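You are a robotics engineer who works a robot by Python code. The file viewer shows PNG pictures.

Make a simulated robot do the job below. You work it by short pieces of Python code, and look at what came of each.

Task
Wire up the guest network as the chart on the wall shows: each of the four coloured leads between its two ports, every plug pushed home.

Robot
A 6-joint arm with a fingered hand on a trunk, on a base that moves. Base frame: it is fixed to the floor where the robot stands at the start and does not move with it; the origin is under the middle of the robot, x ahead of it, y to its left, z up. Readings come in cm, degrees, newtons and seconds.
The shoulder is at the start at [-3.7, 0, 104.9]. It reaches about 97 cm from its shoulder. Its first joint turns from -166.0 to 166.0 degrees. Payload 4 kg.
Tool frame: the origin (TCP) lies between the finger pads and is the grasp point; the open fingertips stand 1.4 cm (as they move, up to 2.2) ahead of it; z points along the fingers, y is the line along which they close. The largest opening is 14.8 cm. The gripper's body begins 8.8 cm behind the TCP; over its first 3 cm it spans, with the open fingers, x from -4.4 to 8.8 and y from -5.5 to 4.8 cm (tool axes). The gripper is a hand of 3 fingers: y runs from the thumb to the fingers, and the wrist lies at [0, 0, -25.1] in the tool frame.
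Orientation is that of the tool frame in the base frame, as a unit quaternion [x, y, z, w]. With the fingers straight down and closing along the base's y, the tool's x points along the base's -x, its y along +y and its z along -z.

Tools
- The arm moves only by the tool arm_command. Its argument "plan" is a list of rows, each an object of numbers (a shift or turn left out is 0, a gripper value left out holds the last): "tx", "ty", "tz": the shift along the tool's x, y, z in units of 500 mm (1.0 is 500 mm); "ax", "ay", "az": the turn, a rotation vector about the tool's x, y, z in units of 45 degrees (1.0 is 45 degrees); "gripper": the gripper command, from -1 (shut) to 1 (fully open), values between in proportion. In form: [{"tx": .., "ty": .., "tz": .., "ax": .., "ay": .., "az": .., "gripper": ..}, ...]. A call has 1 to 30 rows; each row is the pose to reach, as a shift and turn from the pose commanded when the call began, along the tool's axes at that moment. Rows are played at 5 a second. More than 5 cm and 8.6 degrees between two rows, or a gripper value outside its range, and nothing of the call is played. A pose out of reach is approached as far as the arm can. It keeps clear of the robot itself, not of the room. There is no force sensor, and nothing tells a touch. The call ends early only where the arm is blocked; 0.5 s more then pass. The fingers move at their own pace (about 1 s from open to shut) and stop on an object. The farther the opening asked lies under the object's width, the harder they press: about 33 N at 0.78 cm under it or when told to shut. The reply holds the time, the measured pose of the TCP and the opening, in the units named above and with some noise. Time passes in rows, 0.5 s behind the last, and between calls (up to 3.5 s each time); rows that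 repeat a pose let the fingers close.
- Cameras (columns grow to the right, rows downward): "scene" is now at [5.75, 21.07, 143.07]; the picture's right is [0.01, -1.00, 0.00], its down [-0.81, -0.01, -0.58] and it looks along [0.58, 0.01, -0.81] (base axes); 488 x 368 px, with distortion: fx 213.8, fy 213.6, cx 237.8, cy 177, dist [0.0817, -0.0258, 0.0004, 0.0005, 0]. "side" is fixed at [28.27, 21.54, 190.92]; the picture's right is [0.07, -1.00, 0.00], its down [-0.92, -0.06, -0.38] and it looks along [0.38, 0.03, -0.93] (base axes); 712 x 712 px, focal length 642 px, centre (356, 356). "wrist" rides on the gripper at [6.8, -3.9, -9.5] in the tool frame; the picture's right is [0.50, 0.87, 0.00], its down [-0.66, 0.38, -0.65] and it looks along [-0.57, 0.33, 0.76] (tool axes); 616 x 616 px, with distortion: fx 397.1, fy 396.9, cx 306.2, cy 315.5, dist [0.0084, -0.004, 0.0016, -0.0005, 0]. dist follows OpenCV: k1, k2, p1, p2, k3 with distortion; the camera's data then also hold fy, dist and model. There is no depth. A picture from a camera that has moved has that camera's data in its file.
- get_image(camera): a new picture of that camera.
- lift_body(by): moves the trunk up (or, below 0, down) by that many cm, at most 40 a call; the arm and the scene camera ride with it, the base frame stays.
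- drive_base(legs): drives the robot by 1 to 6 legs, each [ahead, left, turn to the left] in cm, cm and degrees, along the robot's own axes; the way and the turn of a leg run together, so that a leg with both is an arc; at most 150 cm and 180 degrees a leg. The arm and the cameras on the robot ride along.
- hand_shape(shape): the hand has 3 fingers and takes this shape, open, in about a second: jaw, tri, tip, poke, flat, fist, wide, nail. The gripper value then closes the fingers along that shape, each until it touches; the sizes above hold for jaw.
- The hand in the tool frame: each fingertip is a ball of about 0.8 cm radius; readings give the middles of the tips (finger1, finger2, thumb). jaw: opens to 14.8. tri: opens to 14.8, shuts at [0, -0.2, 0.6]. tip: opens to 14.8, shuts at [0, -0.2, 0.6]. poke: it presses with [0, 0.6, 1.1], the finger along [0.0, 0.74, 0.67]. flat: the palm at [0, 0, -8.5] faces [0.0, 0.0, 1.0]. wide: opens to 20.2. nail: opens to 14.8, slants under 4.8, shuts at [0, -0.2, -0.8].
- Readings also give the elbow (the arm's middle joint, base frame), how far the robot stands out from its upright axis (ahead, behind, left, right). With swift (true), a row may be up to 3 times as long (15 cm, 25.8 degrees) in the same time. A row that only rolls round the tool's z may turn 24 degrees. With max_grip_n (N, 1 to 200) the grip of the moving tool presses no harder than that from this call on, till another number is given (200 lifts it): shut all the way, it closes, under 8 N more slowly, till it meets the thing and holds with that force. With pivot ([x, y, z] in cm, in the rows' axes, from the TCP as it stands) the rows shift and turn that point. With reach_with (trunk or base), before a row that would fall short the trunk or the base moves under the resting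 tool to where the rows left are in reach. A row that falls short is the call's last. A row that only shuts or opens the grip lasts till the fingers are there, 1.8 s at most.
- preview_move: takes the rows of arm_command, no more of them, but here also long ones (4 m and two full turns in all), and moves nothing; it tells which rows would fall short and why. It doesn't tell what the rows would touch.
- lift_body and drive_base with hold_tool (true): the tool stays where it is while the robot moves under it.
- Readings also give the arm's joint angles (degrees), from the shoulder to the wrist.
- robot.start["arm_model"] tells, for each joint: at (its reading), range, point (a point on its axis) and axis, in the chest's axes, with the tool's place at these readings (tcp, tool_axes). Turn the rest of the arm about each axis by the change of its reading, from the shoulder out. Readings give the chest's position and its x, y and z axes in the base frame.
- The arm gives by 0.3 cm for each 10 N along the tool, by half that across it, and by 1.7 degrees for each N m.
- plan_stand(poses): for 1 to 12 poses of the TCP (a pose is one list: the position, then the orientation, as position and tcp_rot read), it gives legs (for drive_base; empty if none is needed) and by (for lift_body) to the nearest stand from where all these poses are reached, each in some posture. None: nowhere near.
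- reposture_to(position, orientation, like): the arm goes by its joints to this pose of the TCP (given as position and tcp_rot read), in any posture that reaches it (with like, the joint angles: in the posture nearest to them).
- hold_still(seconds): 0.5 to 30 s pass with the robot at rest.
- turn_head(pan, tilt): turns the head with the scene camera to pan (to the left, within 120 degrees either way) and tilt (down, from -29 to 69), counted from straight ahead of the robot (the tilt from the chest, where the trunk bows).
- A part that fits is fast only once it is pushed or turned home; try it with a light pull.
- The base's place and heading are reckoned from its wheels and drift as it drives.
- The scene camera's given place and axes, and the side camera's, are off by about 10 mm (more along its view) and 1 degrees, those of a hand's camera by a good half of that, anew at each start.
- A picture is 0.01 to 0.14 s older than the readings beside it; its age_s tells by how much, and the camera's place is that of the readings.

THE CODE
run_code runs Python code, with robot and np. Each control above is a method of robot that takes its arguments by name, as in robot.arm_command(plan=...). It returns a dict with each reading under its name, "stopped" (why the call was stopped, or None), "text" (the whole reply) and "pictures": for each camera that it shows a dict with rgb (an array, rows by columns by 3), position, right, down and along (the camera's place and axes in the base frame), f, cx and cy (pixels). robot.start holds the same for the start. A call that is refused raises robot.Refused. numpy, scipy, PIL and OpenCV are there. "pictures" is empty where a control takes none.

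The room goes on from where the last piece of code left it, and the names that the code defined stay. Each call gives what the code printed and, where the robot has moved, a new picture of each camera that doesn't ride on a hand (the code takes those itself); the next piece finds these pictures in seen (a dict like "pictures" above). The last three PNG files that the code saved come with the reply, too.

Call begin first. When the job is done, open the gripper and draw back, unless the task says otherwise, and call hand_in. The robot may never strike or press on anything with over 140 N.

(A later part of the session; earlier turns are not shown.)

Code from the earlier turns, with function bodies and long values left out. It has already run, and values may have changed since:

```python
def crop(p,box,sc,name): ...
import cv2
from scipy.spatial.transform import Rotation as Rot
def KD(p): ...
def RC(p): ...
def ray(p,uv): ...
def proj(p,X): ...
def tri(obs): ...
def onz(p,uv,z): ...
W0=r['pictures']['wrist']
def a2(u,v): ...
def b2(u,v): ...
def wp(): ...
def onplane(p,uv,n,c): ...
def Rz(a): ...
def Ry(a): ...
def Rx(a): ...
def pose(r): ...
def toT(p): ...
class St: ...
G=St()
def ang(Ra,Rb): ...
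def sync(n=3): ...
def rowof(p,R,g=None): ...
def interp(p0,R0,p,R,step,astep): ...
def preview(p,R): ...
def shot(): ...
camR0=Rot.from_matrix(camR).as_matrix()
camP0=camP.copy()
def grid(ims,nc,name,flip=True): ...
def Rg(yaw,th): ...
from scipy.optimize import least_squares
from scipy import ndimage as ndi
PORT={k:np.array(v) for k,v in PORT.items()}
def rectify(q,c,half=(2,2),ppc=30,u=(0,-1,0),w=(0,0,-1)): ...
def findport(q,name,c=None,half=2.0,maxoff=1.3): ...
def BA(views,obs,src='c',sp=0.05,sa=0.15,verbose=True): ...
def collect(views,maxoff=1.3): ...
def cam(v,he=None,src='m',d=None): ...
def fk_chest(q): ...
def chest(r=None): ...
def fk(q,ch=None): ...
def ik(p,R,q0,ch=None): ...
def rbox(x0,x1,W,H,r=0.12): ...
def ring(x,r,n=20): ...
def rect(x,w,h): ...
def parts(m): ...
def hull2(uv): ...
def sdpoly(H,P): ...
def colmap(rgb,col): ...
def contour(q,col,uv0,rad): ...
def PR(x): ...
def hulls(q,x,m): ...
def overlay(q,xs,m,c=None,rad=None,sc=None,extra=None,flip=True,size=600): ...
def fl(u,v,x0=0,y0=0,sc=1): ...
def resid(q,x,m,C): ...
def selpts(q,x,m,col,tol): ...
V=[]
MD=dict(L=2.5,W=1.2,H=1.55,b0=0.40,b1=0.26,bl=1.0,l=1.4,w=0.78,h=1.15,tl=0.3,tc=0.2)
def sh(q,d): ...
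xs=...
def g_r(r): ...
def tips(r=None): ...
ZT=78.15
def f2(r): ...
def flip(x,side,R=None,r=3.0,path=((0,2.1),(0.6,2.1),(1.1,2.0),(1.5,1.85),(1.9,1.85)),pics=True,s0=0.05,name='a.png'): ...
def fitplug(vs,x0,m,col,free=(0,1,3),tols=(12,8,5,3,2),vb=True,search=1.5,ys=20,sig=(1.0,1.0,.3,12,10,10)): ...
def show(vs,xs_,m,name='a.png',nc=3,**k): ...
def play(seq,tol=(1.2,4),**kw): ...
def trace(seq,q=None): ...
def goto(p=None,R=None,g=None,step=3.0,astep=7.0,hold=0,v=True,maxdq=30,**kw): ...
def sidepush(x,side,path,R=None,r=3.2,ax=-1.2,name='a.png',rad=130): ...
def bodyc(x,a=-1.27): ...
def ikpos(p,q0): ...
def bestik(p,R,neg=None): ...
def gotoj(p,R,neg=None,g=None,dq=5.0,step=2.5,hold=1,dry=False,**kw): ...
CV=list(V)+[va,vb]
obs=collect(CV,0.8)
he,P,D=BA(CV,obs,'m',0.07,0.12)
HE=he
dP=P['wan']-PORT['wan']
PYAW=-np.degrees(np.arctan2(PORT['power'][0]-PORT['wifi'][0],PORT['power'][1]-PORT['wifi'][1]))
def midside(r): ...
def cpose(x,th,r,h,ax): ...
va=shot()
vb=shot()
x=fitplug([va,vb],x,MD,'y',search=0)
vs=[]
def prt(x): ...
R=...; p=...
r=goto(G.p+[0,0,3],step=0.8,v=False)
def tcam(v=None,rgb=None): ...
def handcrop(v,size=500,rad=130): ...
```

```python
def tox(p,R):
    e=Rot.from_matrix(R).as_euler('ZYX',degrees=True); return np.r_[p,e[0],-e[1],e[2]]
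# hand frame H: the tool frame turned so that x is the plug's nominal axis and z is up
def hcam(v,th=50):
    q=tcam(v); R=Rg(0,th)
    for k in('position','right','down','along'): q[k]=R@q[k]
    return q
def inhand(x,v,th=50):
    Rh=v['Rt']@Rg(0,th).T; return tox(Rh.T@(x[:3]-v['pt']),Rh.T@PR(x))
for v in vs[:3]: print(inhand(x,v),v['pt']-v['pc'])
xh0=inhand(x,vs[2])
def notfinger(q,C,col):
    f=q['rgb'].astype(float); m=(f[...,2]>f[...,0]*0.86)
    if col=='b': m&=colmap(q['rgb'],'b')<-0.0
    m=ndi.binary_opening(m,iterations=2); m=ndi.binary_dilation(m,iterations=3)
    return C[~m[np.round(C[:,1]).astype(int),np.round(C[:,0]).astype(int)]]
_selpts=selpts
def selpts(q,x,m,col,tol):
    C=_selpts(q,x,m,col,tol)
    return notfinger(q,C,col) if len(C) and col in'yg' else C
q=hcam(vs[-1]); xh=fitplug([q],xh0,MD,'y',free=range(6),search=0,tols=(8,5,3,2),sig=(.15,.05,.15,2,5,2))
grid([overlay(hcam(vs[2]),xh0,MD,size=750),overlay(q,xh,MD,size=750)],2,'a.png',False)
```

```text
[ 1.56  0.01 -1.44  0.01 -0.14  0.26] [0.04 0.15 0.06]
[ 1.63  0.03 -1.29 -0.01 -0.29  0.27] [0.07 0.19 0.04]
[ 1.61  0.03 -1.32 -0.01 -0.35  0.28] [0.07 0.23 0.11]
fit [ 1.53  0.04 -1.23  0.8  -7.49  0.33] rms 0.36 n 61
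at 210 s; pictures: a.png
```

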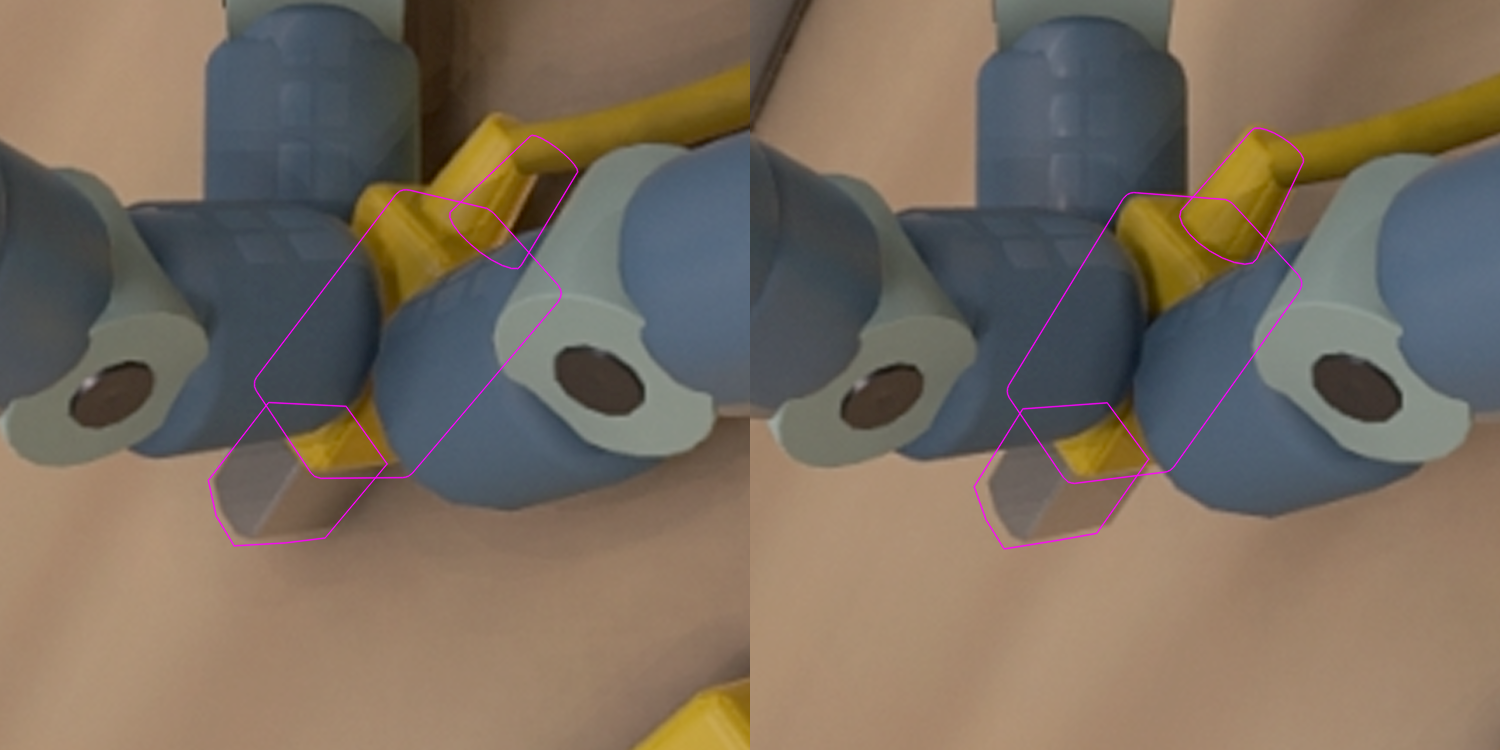

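```python
def parts(m):
    if m.get('round'):
        return [np.vstack([ring(0,m['W']/2),ring(-m['L'],m['W']/2)]),np.vstack([ring(-m['L'],m['b0']),ring(-m['L']-m['bl'],m['b1'])]),np.vstack([ring(0,m['w']/2),ring(m['l']-m['tl'],m['w']/2),ring(m['l'],m['w']/2-m['tc'])])]
    return [rbox(-m['L'],0,m['W'],m['H']),np.vstack([ring(-m['L'],m['b0']),ring(-m['L']-m['bl'],m['b1'])]),
            np.vstack([rect(0,m['w'],m['h']),rect(m['l']-m['tl'],m['w'],m['h']),rect(m['l'],m['w']-2*m['tc'],m['h']-0.04)])]
def nose_samples(m):
    # (point, tangent, normal a, normal b) of the nose's edges
    w,h,l,tl,tc=m['w']/2,m['h']/2,m['l'],m['tl'],m['tc']; out=[]
    for sy in(-1,1):
        for sz in(-1,1):
            for t in np.linspace(0.15,0.95,8): out.append(([t*(l-tl),sy*w,sz*h],[1,0,0],[0,sy,0],[0,0,sz]))
            for t in(0.35,0.65): out.append(([l-tl+t*tl,sy*(w-t*tc),sz*h],[tl,-sy*tc,0],[tc,sy*tl,0],[0,0,sz]))
        for t in(-.6,-.2,.2,.6):
            out.append(([l-tl,sy*w,t*h],[0,0,1],[0,sy,0],[tc,sy*tl,0])); out.append(([l,sy*(w-tc),t*h],[0,0,1],[1,0,0],[tc,sy*tl,0]))
    for sz in(-1,1):
        for t in(-.4,.4): out.append(([l,t*(w-tc),sz*h],[0,1,0],[1,0,0],[0,0,sz]))
    return [np.array([o[i] for o in out],float) for i in range(4)]
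def fmask(q):
    f=q['rgb'].astype(float); m=(f[...,2]>f[...,0]*1.08)|((f[...,1]>f[...,0]*1.0)&(f[...,2]>f[...,1]*0.8)&(f[...,2]<f[...,1]*0.99))
    return ndi.binary_dilation(ndi.binary_opening(m,iterations=2),iterations=2)
def nose_match(q,x,m,k):
    Pn,T,Na,Nb=nose_samples(m); R=PR(x); cl=R.T@(q['position']-x[:3]); Vw=cl-Pn
    a=(Vw*Na).sum(1);b=(Vw*Nb).sum(1); sil=a*b<0; vis=sil|((a>0)&(b>0)&(abs(T[:,0])==1))
    uv=proj(q,x[:3]+Pn@R.T); t2=proj(q,x[:3]+(Pn+0.01*T)@R.T)-uv; t2/=np.linalg.norm(t2,axis=1)[:,None]; nn=np.c_[-t2[:,1],t2[:,0]]
    if cl[0]<0: vis&=sdpoly(hulls(q,x,m)[0],uv)>2.5
    if 'fm' not in q: q['fm']=fmask(q); q['lab']=cv2.GaussianBlur(cv2.cvtColor(q['rgb'].astype(np.float32)/255,cv2.COLOR_RGB2Lab),(0,0),0.7)*np.array([1,2,2],np.float32)
    ss=np.arange(-k-.5,k+.51,0.25); idx=[];tg=[];ns=[]
    for i in np.nonzero(vis)[0]:
        L=uv[i]+ss[:,None]*nn[i]
        if L.min()<1 or L.max()>614 or q['fm'][np.round(L[:,1]).astype(int),np.round(L[:,0]).astype(int)].any(): continue
        pr=np.mean([np.stack([ndi.map_coordinates(q['lab'][...,c],[L[:,1]+e*t2[i,1],L[:,0]+e*t2[i,0]],order=1) for c in range(3)],1) for e in(-1,0,1)],0)
        g=np.linalg.norm(pr[4:]-pr[:-4],axis=1); j=g.argmax()
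        if g[j]<1.8 or j==0 or j==len(g)-1: continue
        idx.append(i);tg.append(uv[i]+ss[j+2]*nn[i]);ns.append(nn[i])
    return np.array(idx,int),np.array(tg).reshape(-1,2),np.array(ns).reshape(-1,2)
def nose_res(q,x,m,M):
    if len(M[0])==0: return np.zeros(0)
    return ((proj(q,x[:3]+nose_samples(m)[0][M[0]]@PR(x).T)-M[1])*M[2]).sum(1)
# nose size from the views on the table
MD.update(tl=0.3,tc=0.25,w=0.8,h=1.17,l=1.4)
qq=[cam(CV[i]) for i in(1,2,3,4,5,6,7)]+[cam(vb)]
xx=[fitplug([q],x,MD,'y',search=0,tols=(5,3,2),free=(0,1),vb=False) for q in qq]
nk=['w','h','l','tl','tc']; bk=['L','W','H','b0','b1']
for k in(3,2.5,2):
    Ms=[nose_match(q,x_,MD,k) for q,x_ in zip(qq,xx)]; Cs=[selpts(q,x_,MD,'y',2.5) for q,x_ in zip(qq,xx)]
    def f(z):
        m=dict(MD);m.update(zip(nk+bk,z[:10]));out=[]
        for j,q in enumerate(qq):
            x_=xx[j].copy();x_[:2]=z[11+2*j:13+2*j];x_[3]=z[10];out+=[nose_res(q,x_,m,Ms[j]),resid(q,x_,m,Cs[j])[0]*0.6]
        return np.concatenate(out)
    o=least_squares(f,np.r_[[MD[k] for k in nk+bk],xx[0][3],np.ravel([x_[:2] for x_ in xx])],loss='soft_l1',f_scale=0.5)
    MD.update(zip(nk+bk,map(float,o.x[:10])))
    for j in range(len(qq)): xx[j][:2]=o.x[11+2*j:13+2*j];xx[j][3]=o.x[10]
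    print(o.x[:11],np.std(o.fun),[len(M[0]) for M in Ms])
grid([overlay(q,x_,MD,size=400) for q,x_ in zip(qq,xx)],4,'a.png',False)
```

```text
[ 0.78  1.22  1.36  0.22  0.27  2.5   1.2   1.45  0.42  0.29 77.92] 0.5005605853509426 [34, 25, 34, 29, 32, 31, 26, 27]
[ 0.78  1.18  1.35  0.2   0.23  2.49  1.21  1.45  0.43  0.3  77.64] 0.40746943606006786 [34, 24, 23, 28, 32, 25, 26, 27]
[ 0.78  1.17  1.35  0.2   0.24  2.49  1.21  1.45  0.43  0.3  77.6 ] 0.3909361712079309 [34, 25, 27, 30, 31, 25, 27, 27]
at 210 s; pictures: a.png
```

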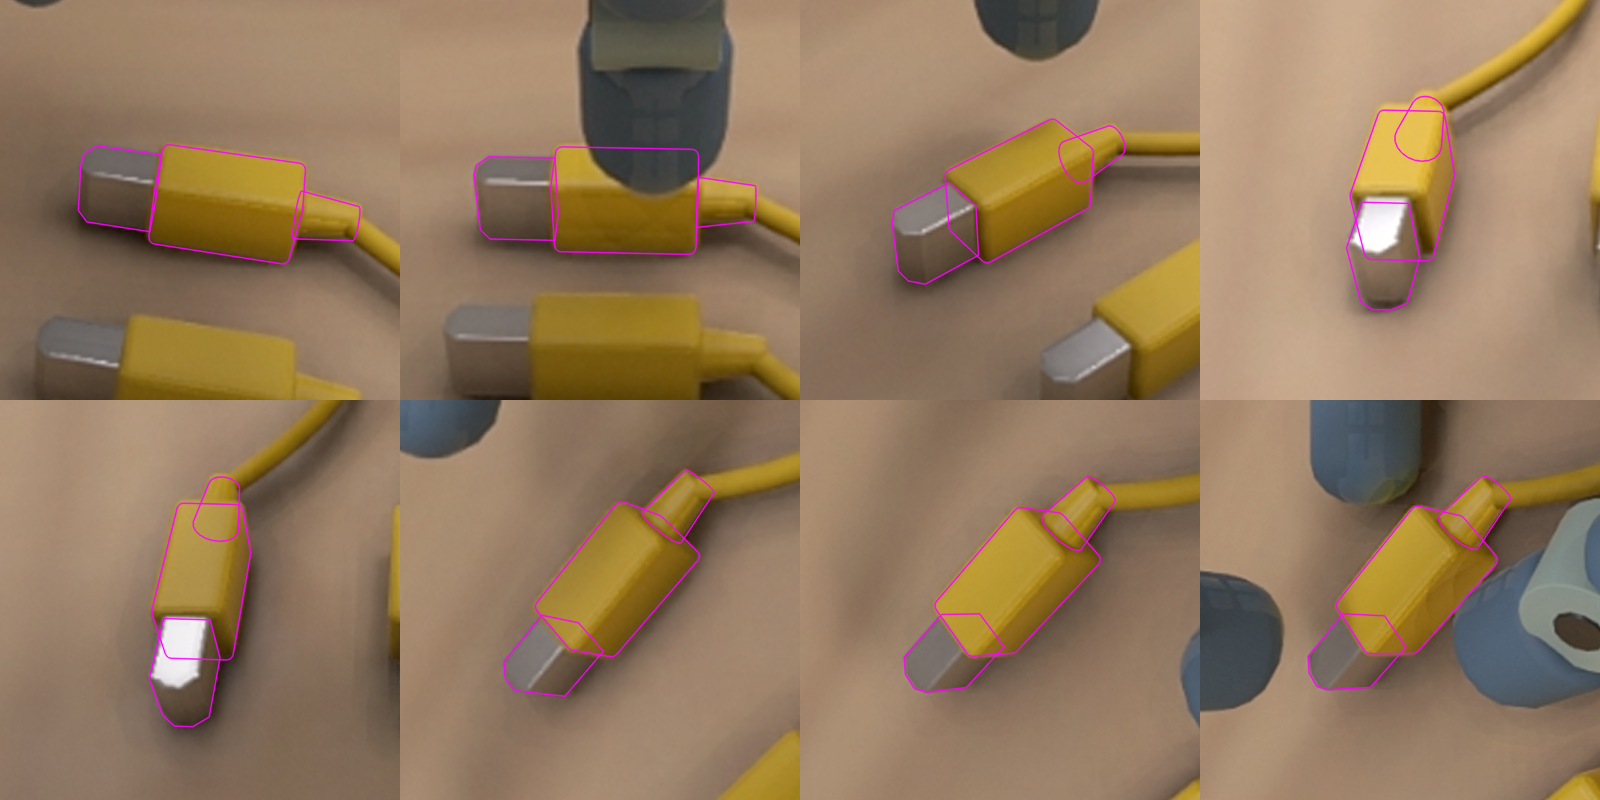

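```python
def fitheld(qs_,x0,m,col,sig=(.3,.06,.3,3,8,3),xp=None,ks=(5,3.5,2.5,2),vb=True):
    x=np.array(x0,float); xp=x.copy() if xp is None else np.array(xp,float); sig=np.array(sig)
    def piv(x): return np.r_[x[:3]+PR(x)@[-1.9,0,0],x[3:]]
    for k in ks:
        Ms=[nose_match(q,x,m,k) for q in qs_]; Cs=[selpts(q,x,m,col,k+0.5) for q in qs_]; w=1/np.sqrt(len(qs_))
        def f(z):
            out=[]
            for q,M,C in zip(qs_,Ms,Cs):
                out.append(nose_res(q,z,m,M)*w)
                if len(C): out.append(resid(q,z,m,C)[0]*0.6*w)
            return np.concatenate(out+[(piv(z)-piv(xp))/sig*1.2])
        o=least_squares(f,x,loss='soft_l1',f_scale=0.6,x_scale=[1,1,1,20,20,20]); x=o.x
    if vb: print('held',x,'tip',x[:3]+PR(x)@[m['l'],0,0],'rms %.2f'%np.std(o.fun),[len(M[0]) for M in Ms],[len(C) for C in Cs],'sd',np.sqrt(np.diag(np.linalg.inv(o.jac.T@o.jac))))
    return x
def sidemid(th=50):
    t=np.array(G.last['fingertips'])@Rg(0,th).T; return (t[1]+t[2])/2
xh0=xh.copy(); xh0[1]=0;xh0[3]=0; print(sidemid())
xh=fitheld([hcam(v) for v in vs[-2:]],xh,MD,'y',xp=xh0)
def hand_for(xh,tip,yaw=None,pitch=0,roll=0,th=50,m=None):
    m=m or MD; yaw=PYAW if yaw is None else yaw
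    Rp=Rz(yaw)@Ry(-pitch)@Rx(roll); Rh=Rp@PR(xh).T
    return np.array(tip)-Rh@(xh[:3]+PR(xh)@[m['l'],0,0]),Rh@Rg(0,th)
NV=Rz(PYAW)@[1,0,0]; TV=Rz(PYAW)@[0,1,0]; ZV=np.array([0,0,1.])
goto((71,10,85),Rg(45,52),step=2,astep=5)
p,R=hand_for(xh,PORT['wan']-3*NV); goto(p,R,step=1.5,astep=5,hold=2); va=shot()
p,R=hand_for(xh,PORT['wan']-1.5*NV); goto(p,R,step=1,hold=2); vb=shot()
xh=fitheld([hcam(v) for v in (va,vb)],xh,MD,'y',xp=xh0)
for v in(va,vb):
    f_=findport(cam(v),'wan',half=1.3); print(f_ and f_[1]-PORT['wan'])
def prect(k): return PORT[k]+np.array([[0,.65,.46],[0,-.65,.46],[0,-.65,-.46],[0,.65,-.46]])@Rz(PYAW).T
def world(xh,v,th=50):
    Rh=v['Rt']@Rg(0,th).T; return tox(v['pt']+Rh@xh[:3],Rh@PR(xh))
grid([overlay(cam(v),world(xh,v),MD,c=world(xh,v)[:3]+NV,size=750,extra=[prect('wan')]) for v in(va,vb)],2,'a.png',False)
```

```text
[-0.11 -0.   -0.72]
held [  1.51  -0.06  -1.52  -0.11 -11.04  -0.54] tip [ 2.84 -0.06 -1.77] rms 0.32 [27, 26] [47, 51] sd [0.06 0.06 0.1  1.15 1.65 1.08]
at [71.13 10.03 85.18] err [0.13 0.03 0.18] ang 0.13 w 1.77 q [23.2, 50.2, 0.0, 112.1, -78.3, -50.6, 76.1]
at [76.62 19.69 84.15] err [-0.07  0.12  0.15] ang 0.26 w 1.83 q [-8.5, 54.2, 0.0, 119.7, 9.1, -60.8, 59.9]
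at [78.31 19.59 84.16] err [0.12 0.05 0.16] ang 0.26 w 1.82 q [-8.1, 54.5, 0.0, 117.1, 8.9, -58.5, 59.5]
held [ 1.62 -0.22 -1.74  2.22 -7.98 -5.76] tip [ 2.95 -0.17 -1.93] rms 0.60 [18, 11] [72, 69] sd [0.08 0.08 0.14 1.73 2.36 2.35]
[-0.    0.08  0.  ]
[-0.   -0.03 -0.11]
at 216 s; pictures: scene, side, a.png
```

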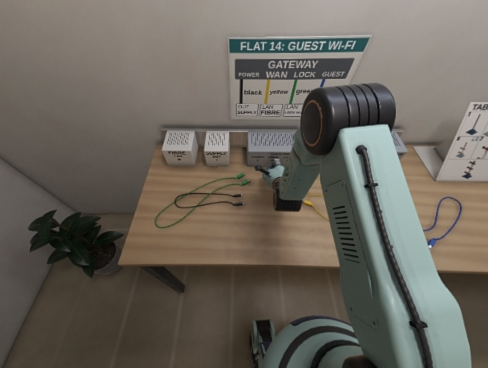

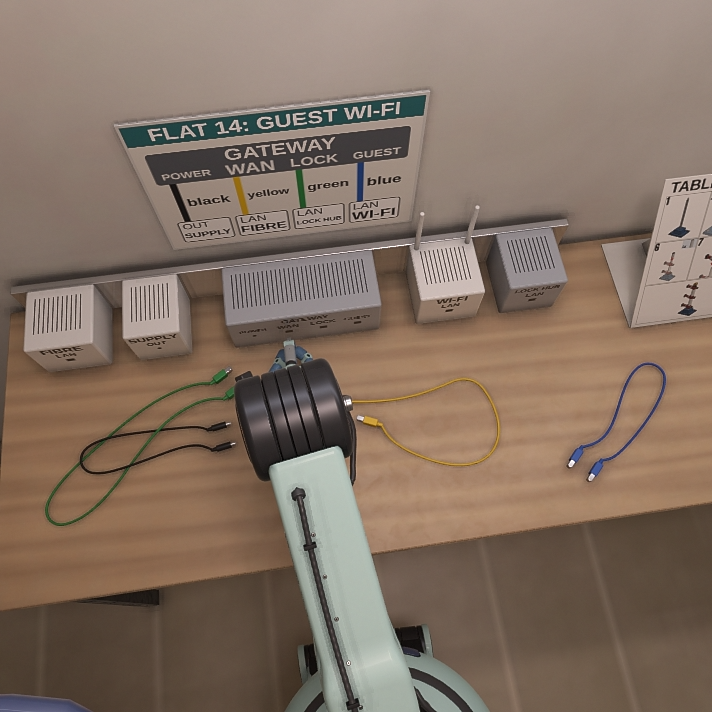

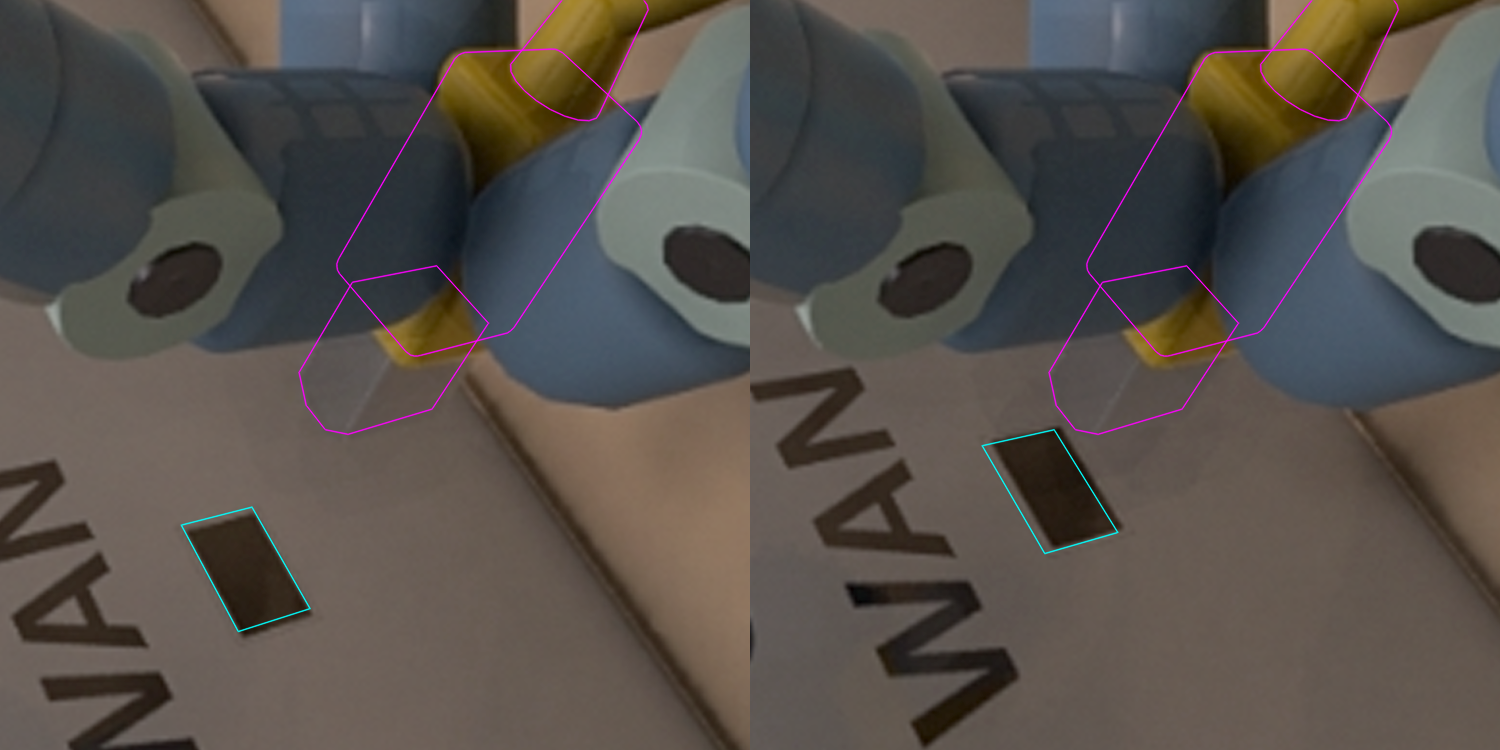

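```python
xh=np.array([1.51,-0.06,-1.52,-0.11,-11.04,-0.54])
def rel(v,k,xh,m=None,th=50,usepic=True):
    m=m or MD; w=world(xh,v,th); tip=w[:3]+PR(w)@[m['l'],0,0]; P_=PORT[k]
    if usepic:
        f_=findport(cam(v),k,half=1.3)
        if f_: P_=f_[1]
    return Rz(PYAW).T@(tip-P_),np.r_[w[3]-PYAW,w[4:]],P_ is not PORT[k]
def pshow(vs,k,xh,m=None,name='a.png',size=500,nc=3,th=50,wire=True):
    m=m or MD
    grid([overlay(cam(v),world(xh,v,th),m if wire else None,c=world(xh,v,th)[:3],size=size,rad=110,extra=[prect(k)] if wire else None) for v in vs],nc,name,False)
print(rel(va,'wan',xh),rel(vb,'wan',xh))
e=np.mean([rel(v,'wan',xh)[0]+[d,0,0] for v,d in((va,3),(vb,1.5))],0); off=-Rz(PYAW)@e; print(off)
vs=[]
for d in(-0.8,-0.3,0,0.15,0.3,0.45,0.6):
    p,R=hand_for(xh,PORT['wan']+d*NV+off); r=goto(p,R,step=0.3,hold=1,v=False); v=shot(); vs.append(v)
    a=rel(v,'wan',xh,usepic=False); print(d,a[0],a[1],np.array(r['fingertips']).ravel())
    if d-a[0][0]>0.35: break
pshow(vs[-6:],'wan',xh)
```

```text
(array([-2.9 ,  0.15,  0.16]), array([0.32, 0.13, 0.26]), True) (array([-1.51,  0.19,  0.25]), array([0.35, 0.15, 0.36]), True)
[-0.05 -0.17 -0.21]
-0.8 [-0.77  0.02 -0.16] [0.35 0.08 0.33] [ 0.35  0.14  0.07 -0.99  0.59  0.26 -0.02 -1.3   0.41]
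-0.3 [-0.32 -0.05 -0.18] [0.29 0.12 0.31] [ 0.35  0.14  0.07 -0.99  0.59  0.26 -0.02 -1.3   0.41]
0 [-0.11 -0.06 -0.2 ] [0.3  0.16 0.32] [ 0.35  0.14  0.07 -0.99  0.59  0.26 -0.02 -1.3   0.41]
0.15 [0.15 0.   0.03] [0.36 0.05 0.3 ] [ 0.31  0.11 -0.01 -0.99  0.59  0.26 -0.02 -1.3   0.41]
0.3 [ 0.17  0.   -0.  ] [0.36 0.   0.29] [ 0.31  0.11 -0.01 -0.99  0.59  0.26 -0.02 -1.3   0.41]
0.45 [ 0.21  0.   -0.05] [0.37 0.01 0.32] [ 0.29  0.21  0.03 -0.99  0.59  0.26 -0.07 -1.3   0.33]
0.6 [ 0.14 -0.09 -0.01] [ 0.37 -0.13  0.3 ] [ 0.29  0.21  0.03 -0.99  0.59  0.26 -0.07 -1.3   0.33]
at 223 s; pictures: scene, side, a.png
```

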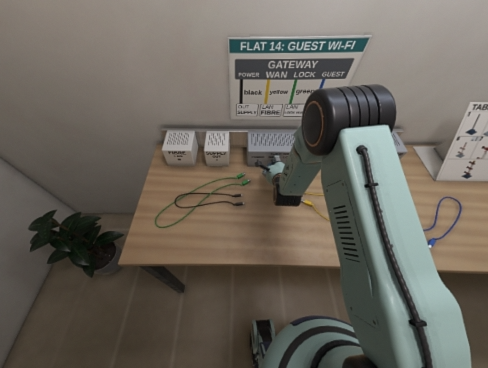

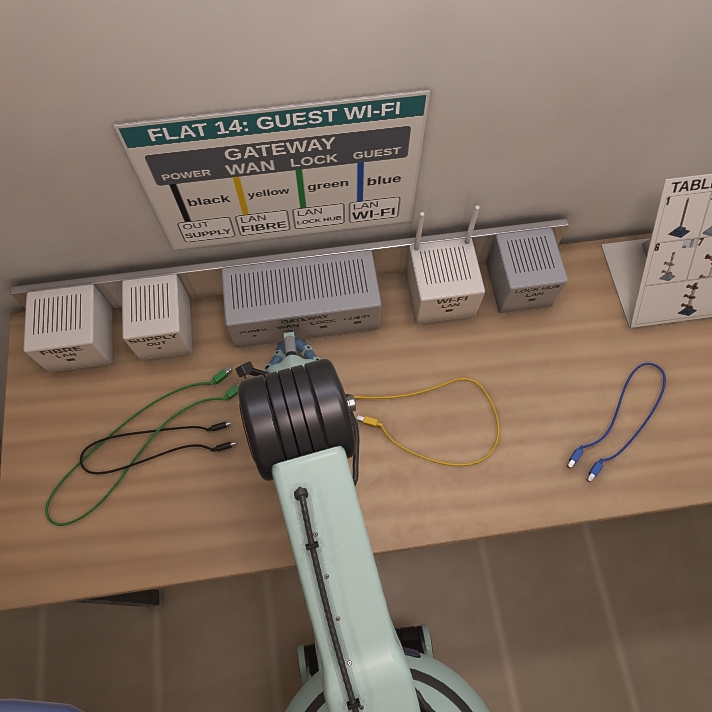

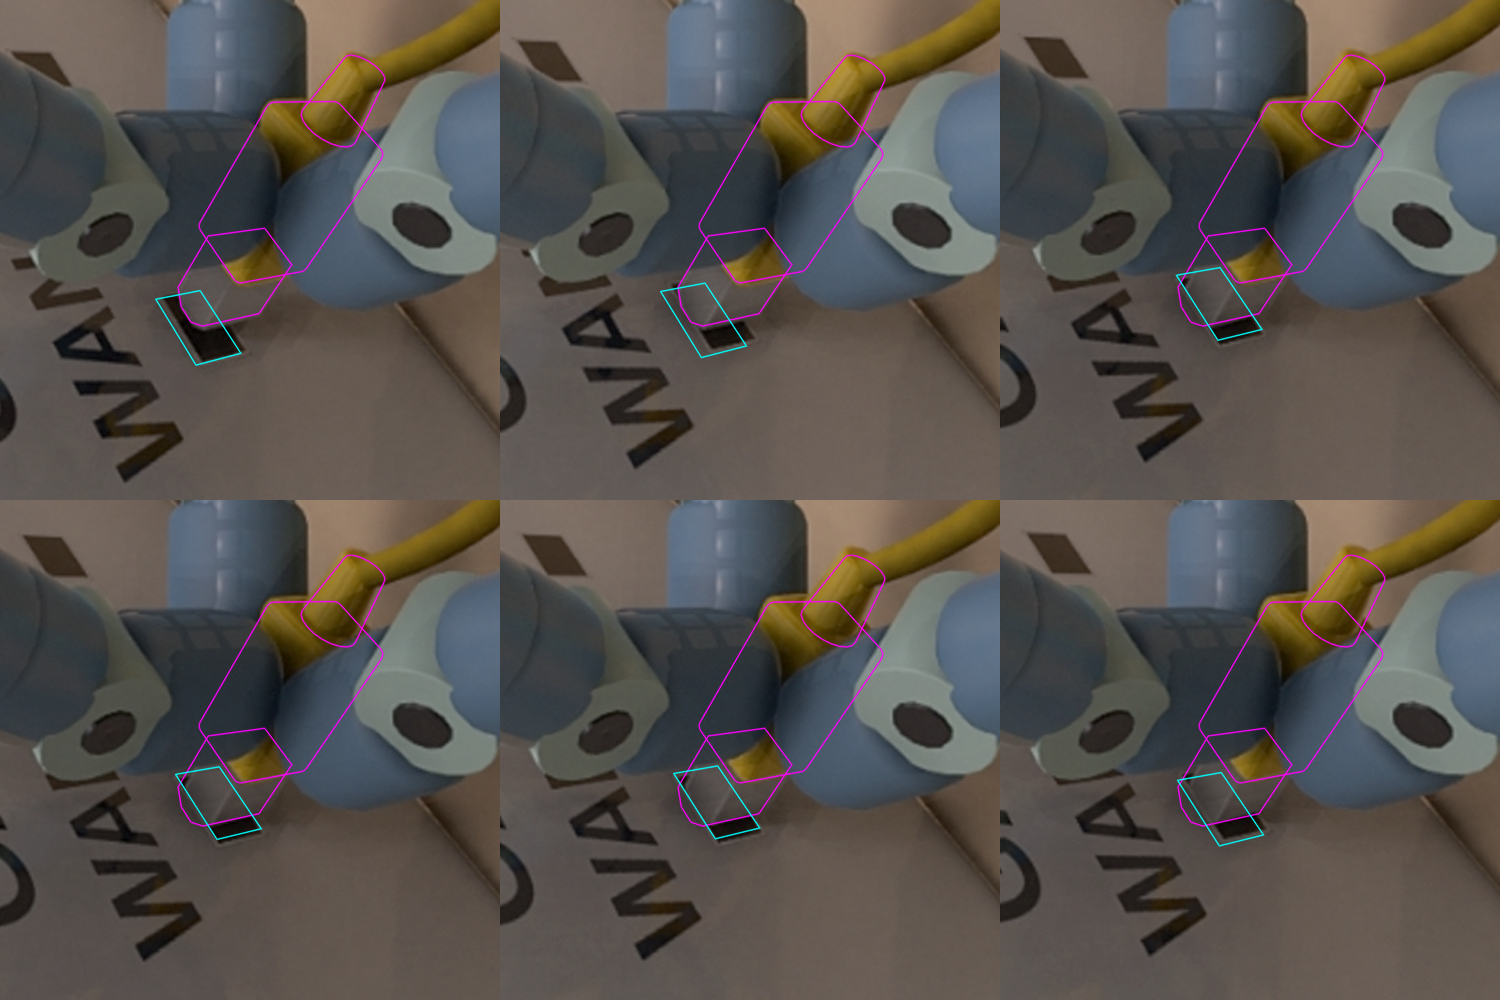

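```python
goto(G.p-3*NV,step=0.6,hold=1); va=shot()
qt=tcam(va)
for nm,uv in[('dip1',None)]: pass
grid([va],1,'b.png')
p,R=hand_for(xh,(73,19,81.5),yaw=25,pitch=-9); goto(p,R,step=1.5,astep=5)
p,R=hand_for(xh,(73,19,78.72),yaw=25,pitch=-9); goto(p,R,step=0.5,hold=1); vb=shot()
print(tips()[:,2])
goto(G.p+[0,0,0.1],g=g_r(2.0),hold=2); goto(G.p+[0,0,0.4],g=g_r(2.5),hold=1); vc=shot()
goto(G.p+[0,0,3],step=1); vd=shot()
x=world(xh,vb); x[2]=78.71; x[4:]=0; x=fitplug([vc,vd],x,MD,'y',search=0.6,ys=6)
grid([overlay(cam(v),x,MD,size=500,rad=150) for v in (vb,vc,vd)],3,'a.png',False)
```

```text
at [77.28 19.38 83.85] err [ 0.04 -0.02  0.05] ang 0.26 w 1.84 q [-8.0, 54.9, 0.0, 118.4, 8.6, -60.2, 59.8]
at [70.17 17.83 83.21] err [-0.18  0.02  0.03] ang 0.08 w 1.73 q [7.1, 49.9, 0.0, 125.9, -32.7, -53.7, 60.4]
at [70.27 17.89 80.63] err [-0.09  0.08  0.23] ang 0.08 w 1.75 q [6.9, 54.3, 0.0, 123.5, -31.7, -55.4, 59.1]
[80.96 80.02 79.86]
at [70.34 17.9  80.69] err [-0.02  0.08  0.19] ang 0.08 w 2.29 q [7.0, 54.2, 0.0, 123.6, -31.8, -55.4, 59.2]
at [70.35 17.76 81.11] err [-0.   -0.05  0.21] ang 0.08 w 3.31 q [7.0, 53.6, 0.0, 123.9, -31.9, -55.1, 59.4]
at [70.27 17.79 84.07] err [-0.09 -0.03  0.17] ang 0.03 w 3.28 q [7.2, 48.7, 0.0, 126.4, -33.1, -53.0, 61.0]
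fit [72.02 19.61 78.71 33.26  0.    0.  ] rms 0.77 n 229
at 231 s; pictures: scene, side, b.png, a.png
```

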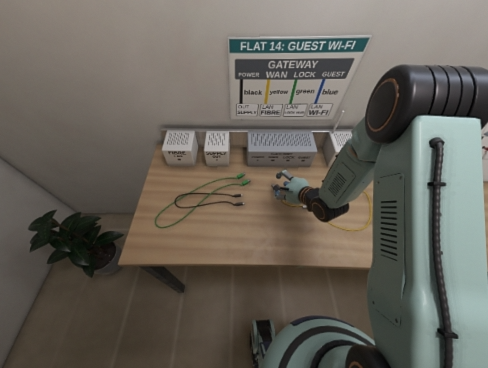

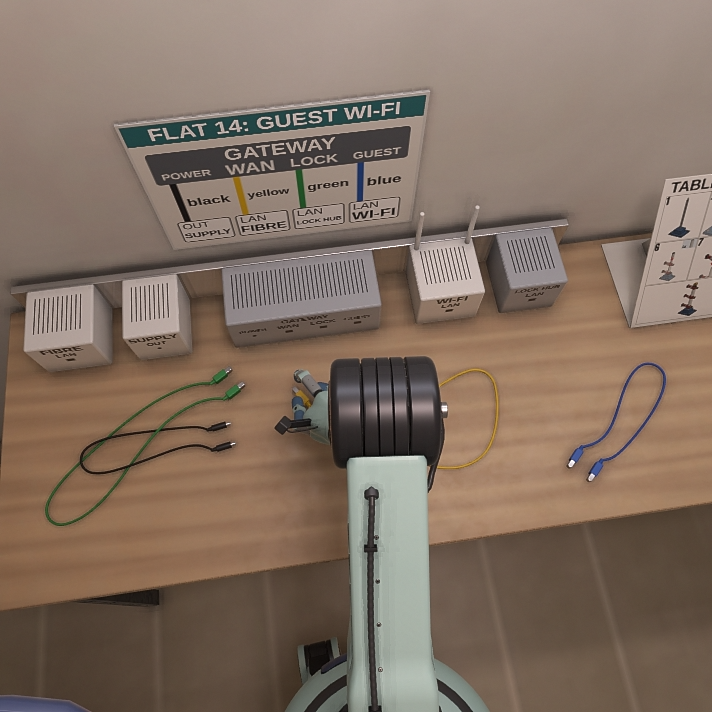

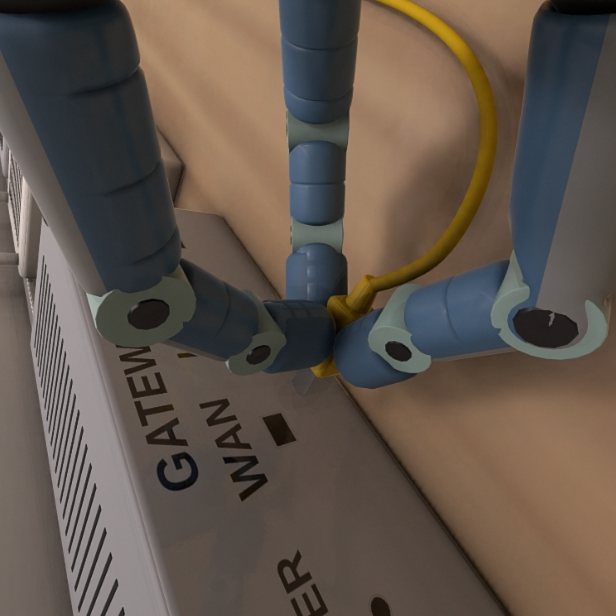

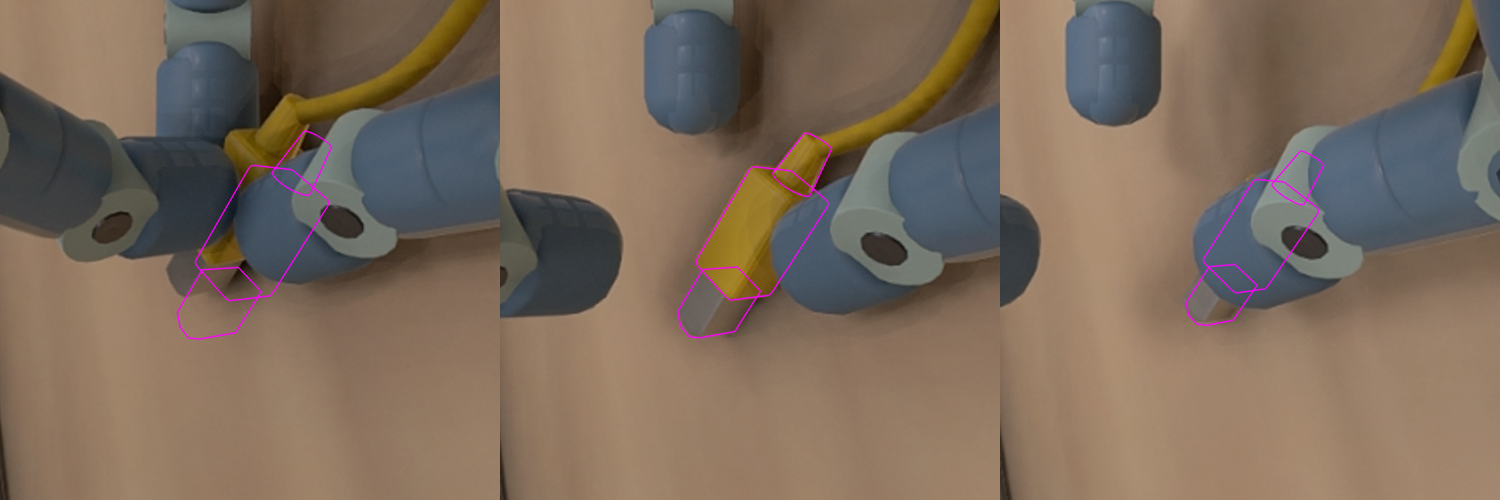

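```python
for nm,uv in[('dip',(258,355)),('pip',(147,313))]:
    X=onplane(qt,fl(*uv),(0.5,-0.866,0),0.85); print('f1',nm,'r %.2f z %.2f'%(X[0]*.866+X[1]*.5,X[2]))
for nm,uv in[('dip',(397,350)),('pip',(545,325))]:
    X=onplane(qt,fl(*uv),(1,0,0),0.85); print('th',nm,'r %.2f z %.2f'%(-X[1],X[2]))
def anchor(k=0.5):
    pm,Rm=pose(G.last); G.p=G.p+k*(pm-G.p); G.R=G.R@Rot.from_rotvec(k*Rot.from_matrix(G.R.T@Rm).as_rotvec()).as_matrix()
def fgo(p=None,R=None,k=0.5,**kw):
    r=goto(p,R,**kw); anchor(k); return r
def cpose(x,th,r,h,ax,beta=0):
    R=Rg(x[3]-beta,th); c=x[:3]+Rz(x[3])@[ax,0,0]; c[2]=ZT+h
    return c-R@midside(r),R
anchor(0.7)
TH=48;BETA=22
p,R=cpose(x,TH,2.5,0.95,-2.0,BETA)
fgo(p+[0,0,2.5],R,hold=1); va=shot()
fgo(p,R,step=0.7,hold=1); vb=shot()
x=fitplug([va,vb],x,MD,'y',search=0); 
vs=[vb]
for rc,rp,h in((1.95,1.95,0.85),(1.5,1.6,0.72)):
    p,R=cpose(x,TH,rp,h,-1.8,BETA)
    r=goto(p,R,g=g_r(rc),hold=2,max_grip_n=20,v=False); print(rc,r['grip_width'],pose(r)[0]-p,'\n',prt(x).ravel()); vs.append(shot())
r=goto(g=-1,hold=2,v=False); print(r['grip_width'],prt(x).ravel()); vs.append(shot())
r=goto(G.p+[0,0,1],step=0.3,v=False); vs.append(shot())
r=goto(G.p+[0,0,3],step=0.8,v=False); print(r['grip_width'],np.array(r['fingertips']).ravel()); vs.append(shot())
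grid([handcrop(v) for v in vs],3,'a.png',False)
```

```text
f1 dip r 2.28 z -1.29
f1 pip r 4.15 z -4.04
th dip r 2.55 z -1.68
th pip r 4.82 z -4.08
at [70.85 18.71 82.89] err [ 0.1   0.11 -0.01] ang 0.39 w 3.28 q [-1.5, 48.5, 0.0, 127.0, -9.9, -49.4, 59.8]
at [70.76 18.47 80.3 ] err [ 0.   -0.12 -0.1 ] ang 0.37 w 3.28 q [-1.5, 52.6, 0.0, 125.1, -9.7, -51.6, 59.2]
fit [72.   19.42 78.71 32.69  0.    0.  ] rms 1.13 n 495
1.95 2.42 [0.17 0.13 0.05] 
 [ 0.12 -0.66  2.37 -2.22 -1.45  0.4  -1.03  1.46  0.44]
1.5 1.83 [ 0.13 -0.03  0.05] 
 [-1.25 -0.25  1.68 -2.1  -1.22  0.58 -1.32  0.94  0.41]
1.77 [-1.35 -0.32  1.58 -2.1  -1.24  0.61 -1.33  0.92  0.44]
1.65 [ 0.3   0.07  0.06 -1.13  0.53  0.37 -0.03 -1.44  0.49]
at 238 s; pictures: scene, side, a.png
```

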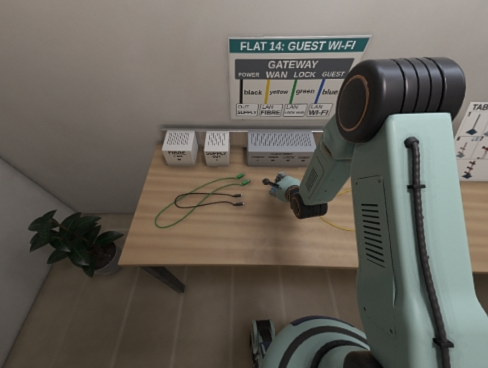

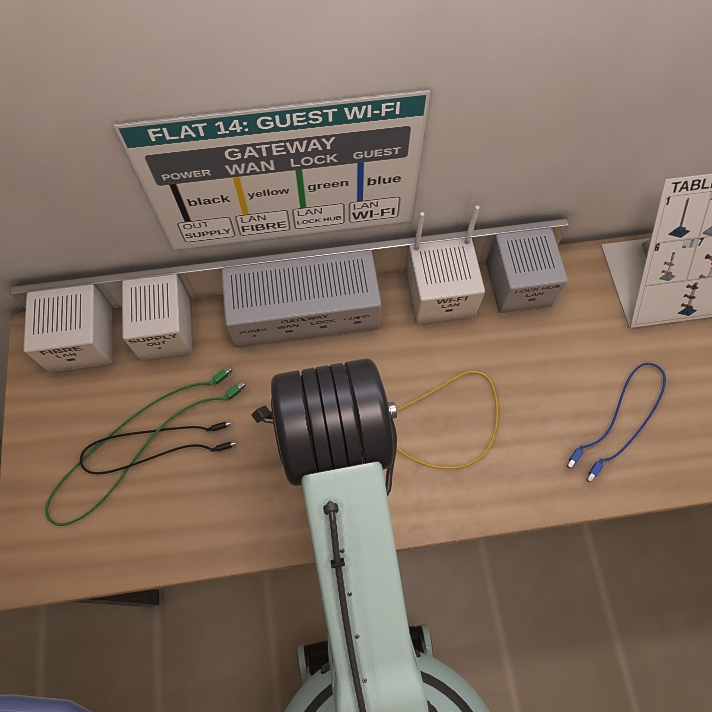

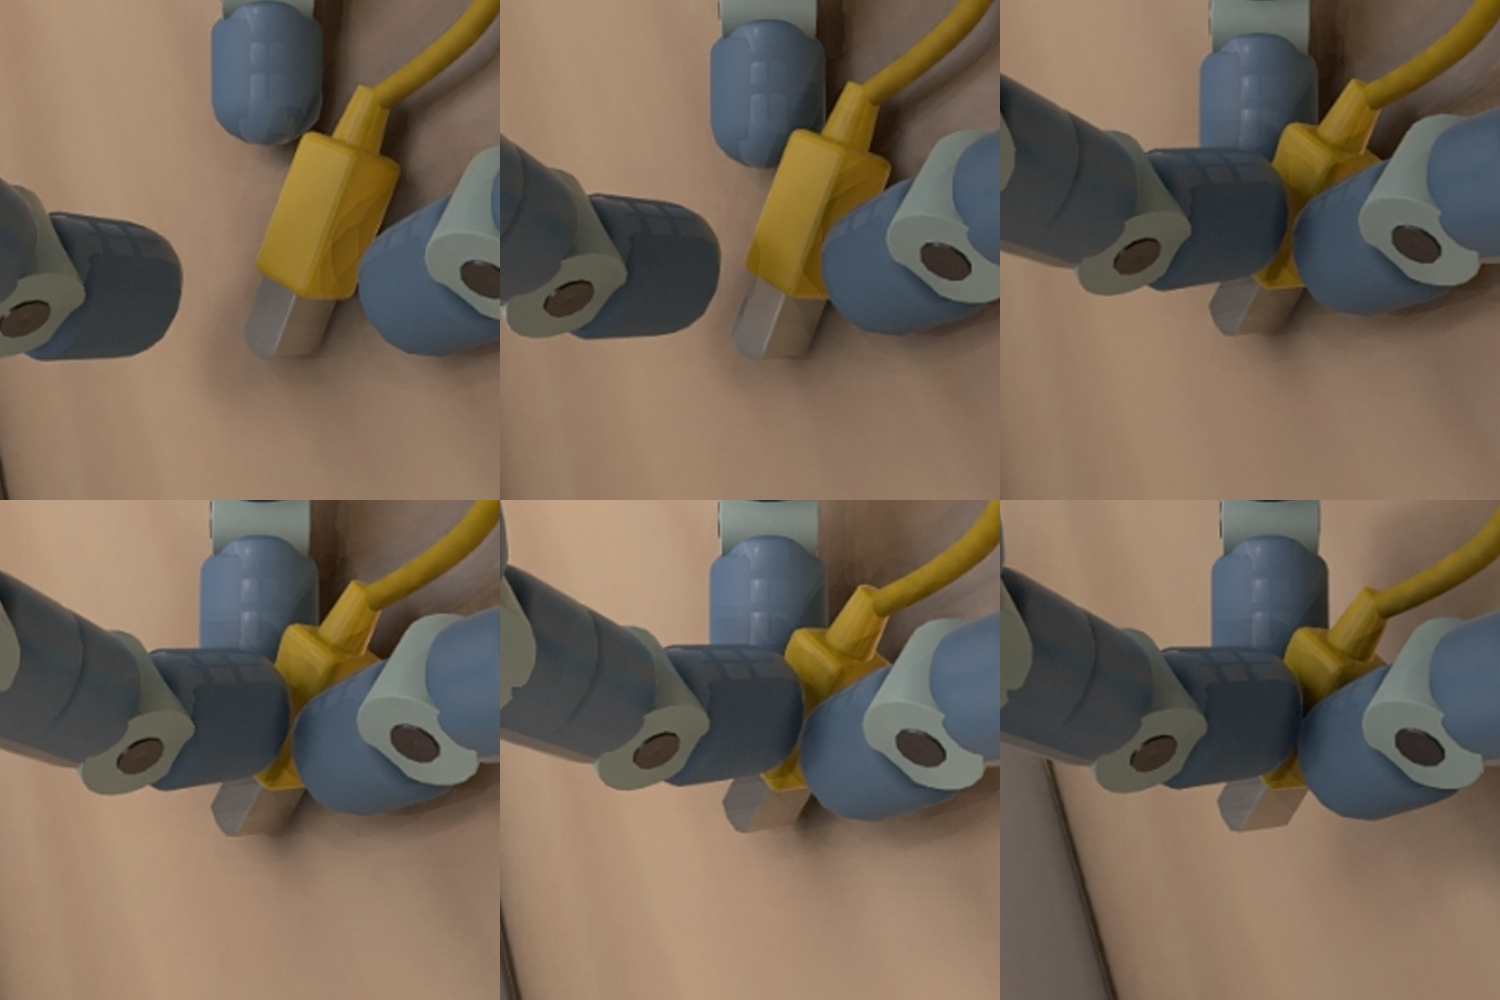

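```python
xh=fitheld([hcam(vs[-1])],[1.5,-0.06,-1.5,2,-11,0],MD,'y',xp=[1.5,0,-1.4,0,-10,0],sig=(.3,.08,.3,5,8,4))
RADS=np.array([[0.866,0.5,0],[-0.866,0.5,0],[0,-1,0]])
def handpts(p,R,rs):
    # spheres (centre, radius) that cover the hand
    out=[]
    for u,r in zip(RADS,rs):
        k=np.clip((r-1.9)/6.3,0,1)
        for rr_,z,rad in((r,0.5,0.95),(r+1.55-0.6*k,-1.0-0.4*k,0.95),(min(r+3.4,5.2+2.2*k),-3.9,1.1),(3.3,-9,1.3)): out.append(np.r_[p+R@(u*rr_+[0,0,z]),rad])
    for a in np.arange(0,360,30):
        for z,rad in((-10.5,4.8),(-14,4.8),(-25,6)): out.append(np.r_[p+R@[rad*np.cos(np.radians(a)),rad*np.sin(np.radians(a)),z],0])
    out.append(np.r_[p+R@(camP0*[1.05,1.05,1.12]),2.3])
    return np.array(out)
def clear(p,R,rs):
    H=handpts(p,R,rs); return 'low %.2f (part %d) front %.2f (part %d)'%((H[:,2]-H[:,3]).min()-ZT,(H[:,2]-H[:,3]).argmin(),(H[:,:3]@NV+H[:,3]).max()-PORT['wan']@NV,(H[:,:3]@NV+H[:,3]).argmax())
p,R=hand_for(xh,(73,19,78.15),yaw=10,pitch=-55,roll=90)
for rs in([.3,1.3,1.3],[3,3,3],[5,5,5]): print(clear(p,R,rs))
print(p,R[:,2])
gotoj(p+[0,0,2],R,neg=True,dry=True)
try: gotoj(p+[0,0,2],R,neg=False,dry=True)
except Exception as e: print(e)
print(trace(interp(G.p,G.R,p+[0,0,2],R,3,7)))
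```

```text
held [ 1.49 -0.07 -1.65  9.6  -0.14  1.24] tip [ 2.82  0.15 -1.65] rms 0.80 [28] [82] sd [0.04 0.05 0.09 2.16 3.13 1.09]
low 1.03 (part 0) front -2.50 (part 48)
low -0.50 (part 0) front -2.50 (part 48)
low -1.64 (part 0) front -2.50 (part 48)
[71.98 17.16 80.66] [ 0.2   0.68 -0.7 ]
q0 [ -1.49  46.37   0.   128.17  -9.31 -48.19  59.75] q1 [  15.18   55.14    0.     95.24 -110.01  -51.05 -125.24] tilt [48. 48. 48. 49. 49. 49. 49. 49. 50. 50. 50. 50. 51. 51. 51. 51. 52. 52. 52. 52. 52. 52. 52. 52. 52. 52. 52. 52. 52. 51. 51. 50. 50. 49. 49. 48. 47.
 46. 45.] dir [12. 14. 16. 17. 19. 20. 22. 24. 25. 27. 28. 30. 32. 33. 35. 36. 38. 39. 41. 43. 44. 46. 47. 49. 51. 52. 54. 55. 57. 59. 60. 62. 63. 65. 67. 68. 70.
 72. 73.]
q0 [ -1.49  46.37   0.   128.17  -9.31 -48.19  59.75] q1 [15.2  55.14  0.   95.24 69.96 51.07 54.76] tilt [45. 42. 40. 37. 34. 31. 28. 25. 22. 20. 18. 17. 17. 18. 21. 25. 30. 35. 40. 45.] dir [ 8.  5.  3.  1. -1. -2. -2. -1.  1.  6. 14. 26. 39. 51. 61. 67. 71. 73. 74. 73.]
(False, np.float64(18.47510201924854), array([[  -2.  ,   46.4 ,    0.  ,  128.2 ,   -8.6 ,  -48.3 ,   59.5 ],
       [  -0.9 ,   45.06,    0.  ,  126.85,  -12.01,  -42.46,   67.77],
       [  -0.13,   44.05,    0.  ,  125.28,  -16.13,  -37.03,   76.97],
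       [   0.78,   43.36,    0.  ,  123.5 ,  -22.1 ,  -32.11,   87.86],
       [   1.81,   42.97,    0.  ,  121.53,  -30.43,  -27.95,  100.99],
       [   2.93,   42.91,    0.  ,  119.39,  -41.44,  -24.9 ,  116.72],
       [   4.13,   43.14,    0.  ,  117.11,  -54.66,  -23.31,  134.62],
       [   5.37,   43.66,    0.  ,  114.73,  -68.46,  -23.37,  153.1 ],
       [   6.64,   44.45,    0.  ,  112.28,  -80.81,  -24.94,  170.15],
       [   7.93,   45.47,    0.  ,  109.77,  -90.58,  -27.65,  184.68],
       [   9.21,   46.72,    0.  ,  107.24,  -97.75,  -31.08,  196.67],
       [  10.48,   48.14,    0.  ,  104.72, -102.76,  -34.93,  206.6 ],
       [  11.72,   49.73,    0.  ,  102.23, -106.14,  -38.97,  215.  ],
       [  12.92,   51.44,    0.  ,   99.8 , -108.29,  -43.06,  222.31],
       [  14.08,   53.25,    0.  ,   97.46, -109.52,  -47.11,  228.82],
       [  15.18,   55.14,    0.  ,   95.24, -110.01,  -51.05,  234.76]]))
at 238 s; pictures: none, as the robot has not moved
```

```python
xh=fitheld([hcam(vs[-1])],[1.5,-0.06,-1.5,2,-11,0],MD,'y',xp=[1.5,0,-1.4,0,-10,0],sig=(.3,.08,.3,2,8,2))
p,R=hand_for(xh,(72,19,78.2),yaw=20,pitch=-50,roll=90)
for rs in([.3,1.3,1.3],[2.2,2.2,2.2]): print(clear(p,R,rs))
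goto(G.p+[0,0,1])
gotoj(p+[0,0,2.5],R,neg=False); anchor(0.7); ws=[shot()]
goto(p,step=0.5,hold=1); ws.append(shot())
goto(g=g_r(1.9),hold=2); ws.append(shot())
goto(p+[0,0,0.4],g=g_r(2.6),hold=2); ws.append(shot())
goto(p+[0,0,1.2]-0.6*R[:,2],g=g_r(3.6),hold=2); ws.append(shot())
goto(G.p-3*R[:,2],g=g_r(4.5),step=1); ws.append(shot())
grid([overlay(cam(v),x,None,c=(70,18.3,79),size=500,rad=150) for v in ws],3,'a.png',False)
```

```text
held [ 1.47 -0.05 -1.61  8.62 -1.54  0.9 ] tip [ 2.81  0.15 -1.64] rms 0.86 [28] [80] sd [0.04 0.05 0.09 1.99 2.88 1.02]
low 0.88 (part 4) front -3.03 (part 48)
low -0.03 (part 0) front -3.03 (part 48)
at [70.66 18.67 84.8 ] err [ 0.05  0.2  -0.04] ang 0.13 w 1.65 q [-2.0, 44.8, 0.0, 128.9, -8.7, -47.3, 59.7]
at [71.15 16.94 83.03] err [ 0.12 -0.05 -0.03] ang 0.21 w 1.53 q [16.2, 55.8, 0.0, 94.3, 67.7, 54.9, 45.5]
at [70.89 17.08 80.65] err [-0.14  0.1   0.09] ang 0.06 w 1.5 q [16.0, 59.1, 0.0, 92.7, 68.9, 54.2, 43.6]
at [70.89 17.08 80.68] err [-0.14  0.1   0.12] ang 0.24 w 2.26 q [16.0, 59.1, 0.0, 92.8, 68.9, 54.2, 43.6]
at [71.03 17.18 81.08] err [0.   0.19 0.12] ang 0.24 w 3.47 q [16.0, 58.5, 0.0, 93.1, 68.8, 54.2, 43.9]
at [70.83 16.62 82.4 ] err [-0.1   0.07  0.23] ang 0.24 w 5.48 q [16.7, 56.8, 0.0, 94.0, 67.8, 54.8, 44.6]
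at [70.35 14.38 84.33] err [-0.09 -0.01  0.14] ang 0.11 w 7.35 q [19.1, 54.4, 0.0, 94.9, 65.0, 56.5, 45.7]
at 249 s; pictures: scene, side, a.png
```

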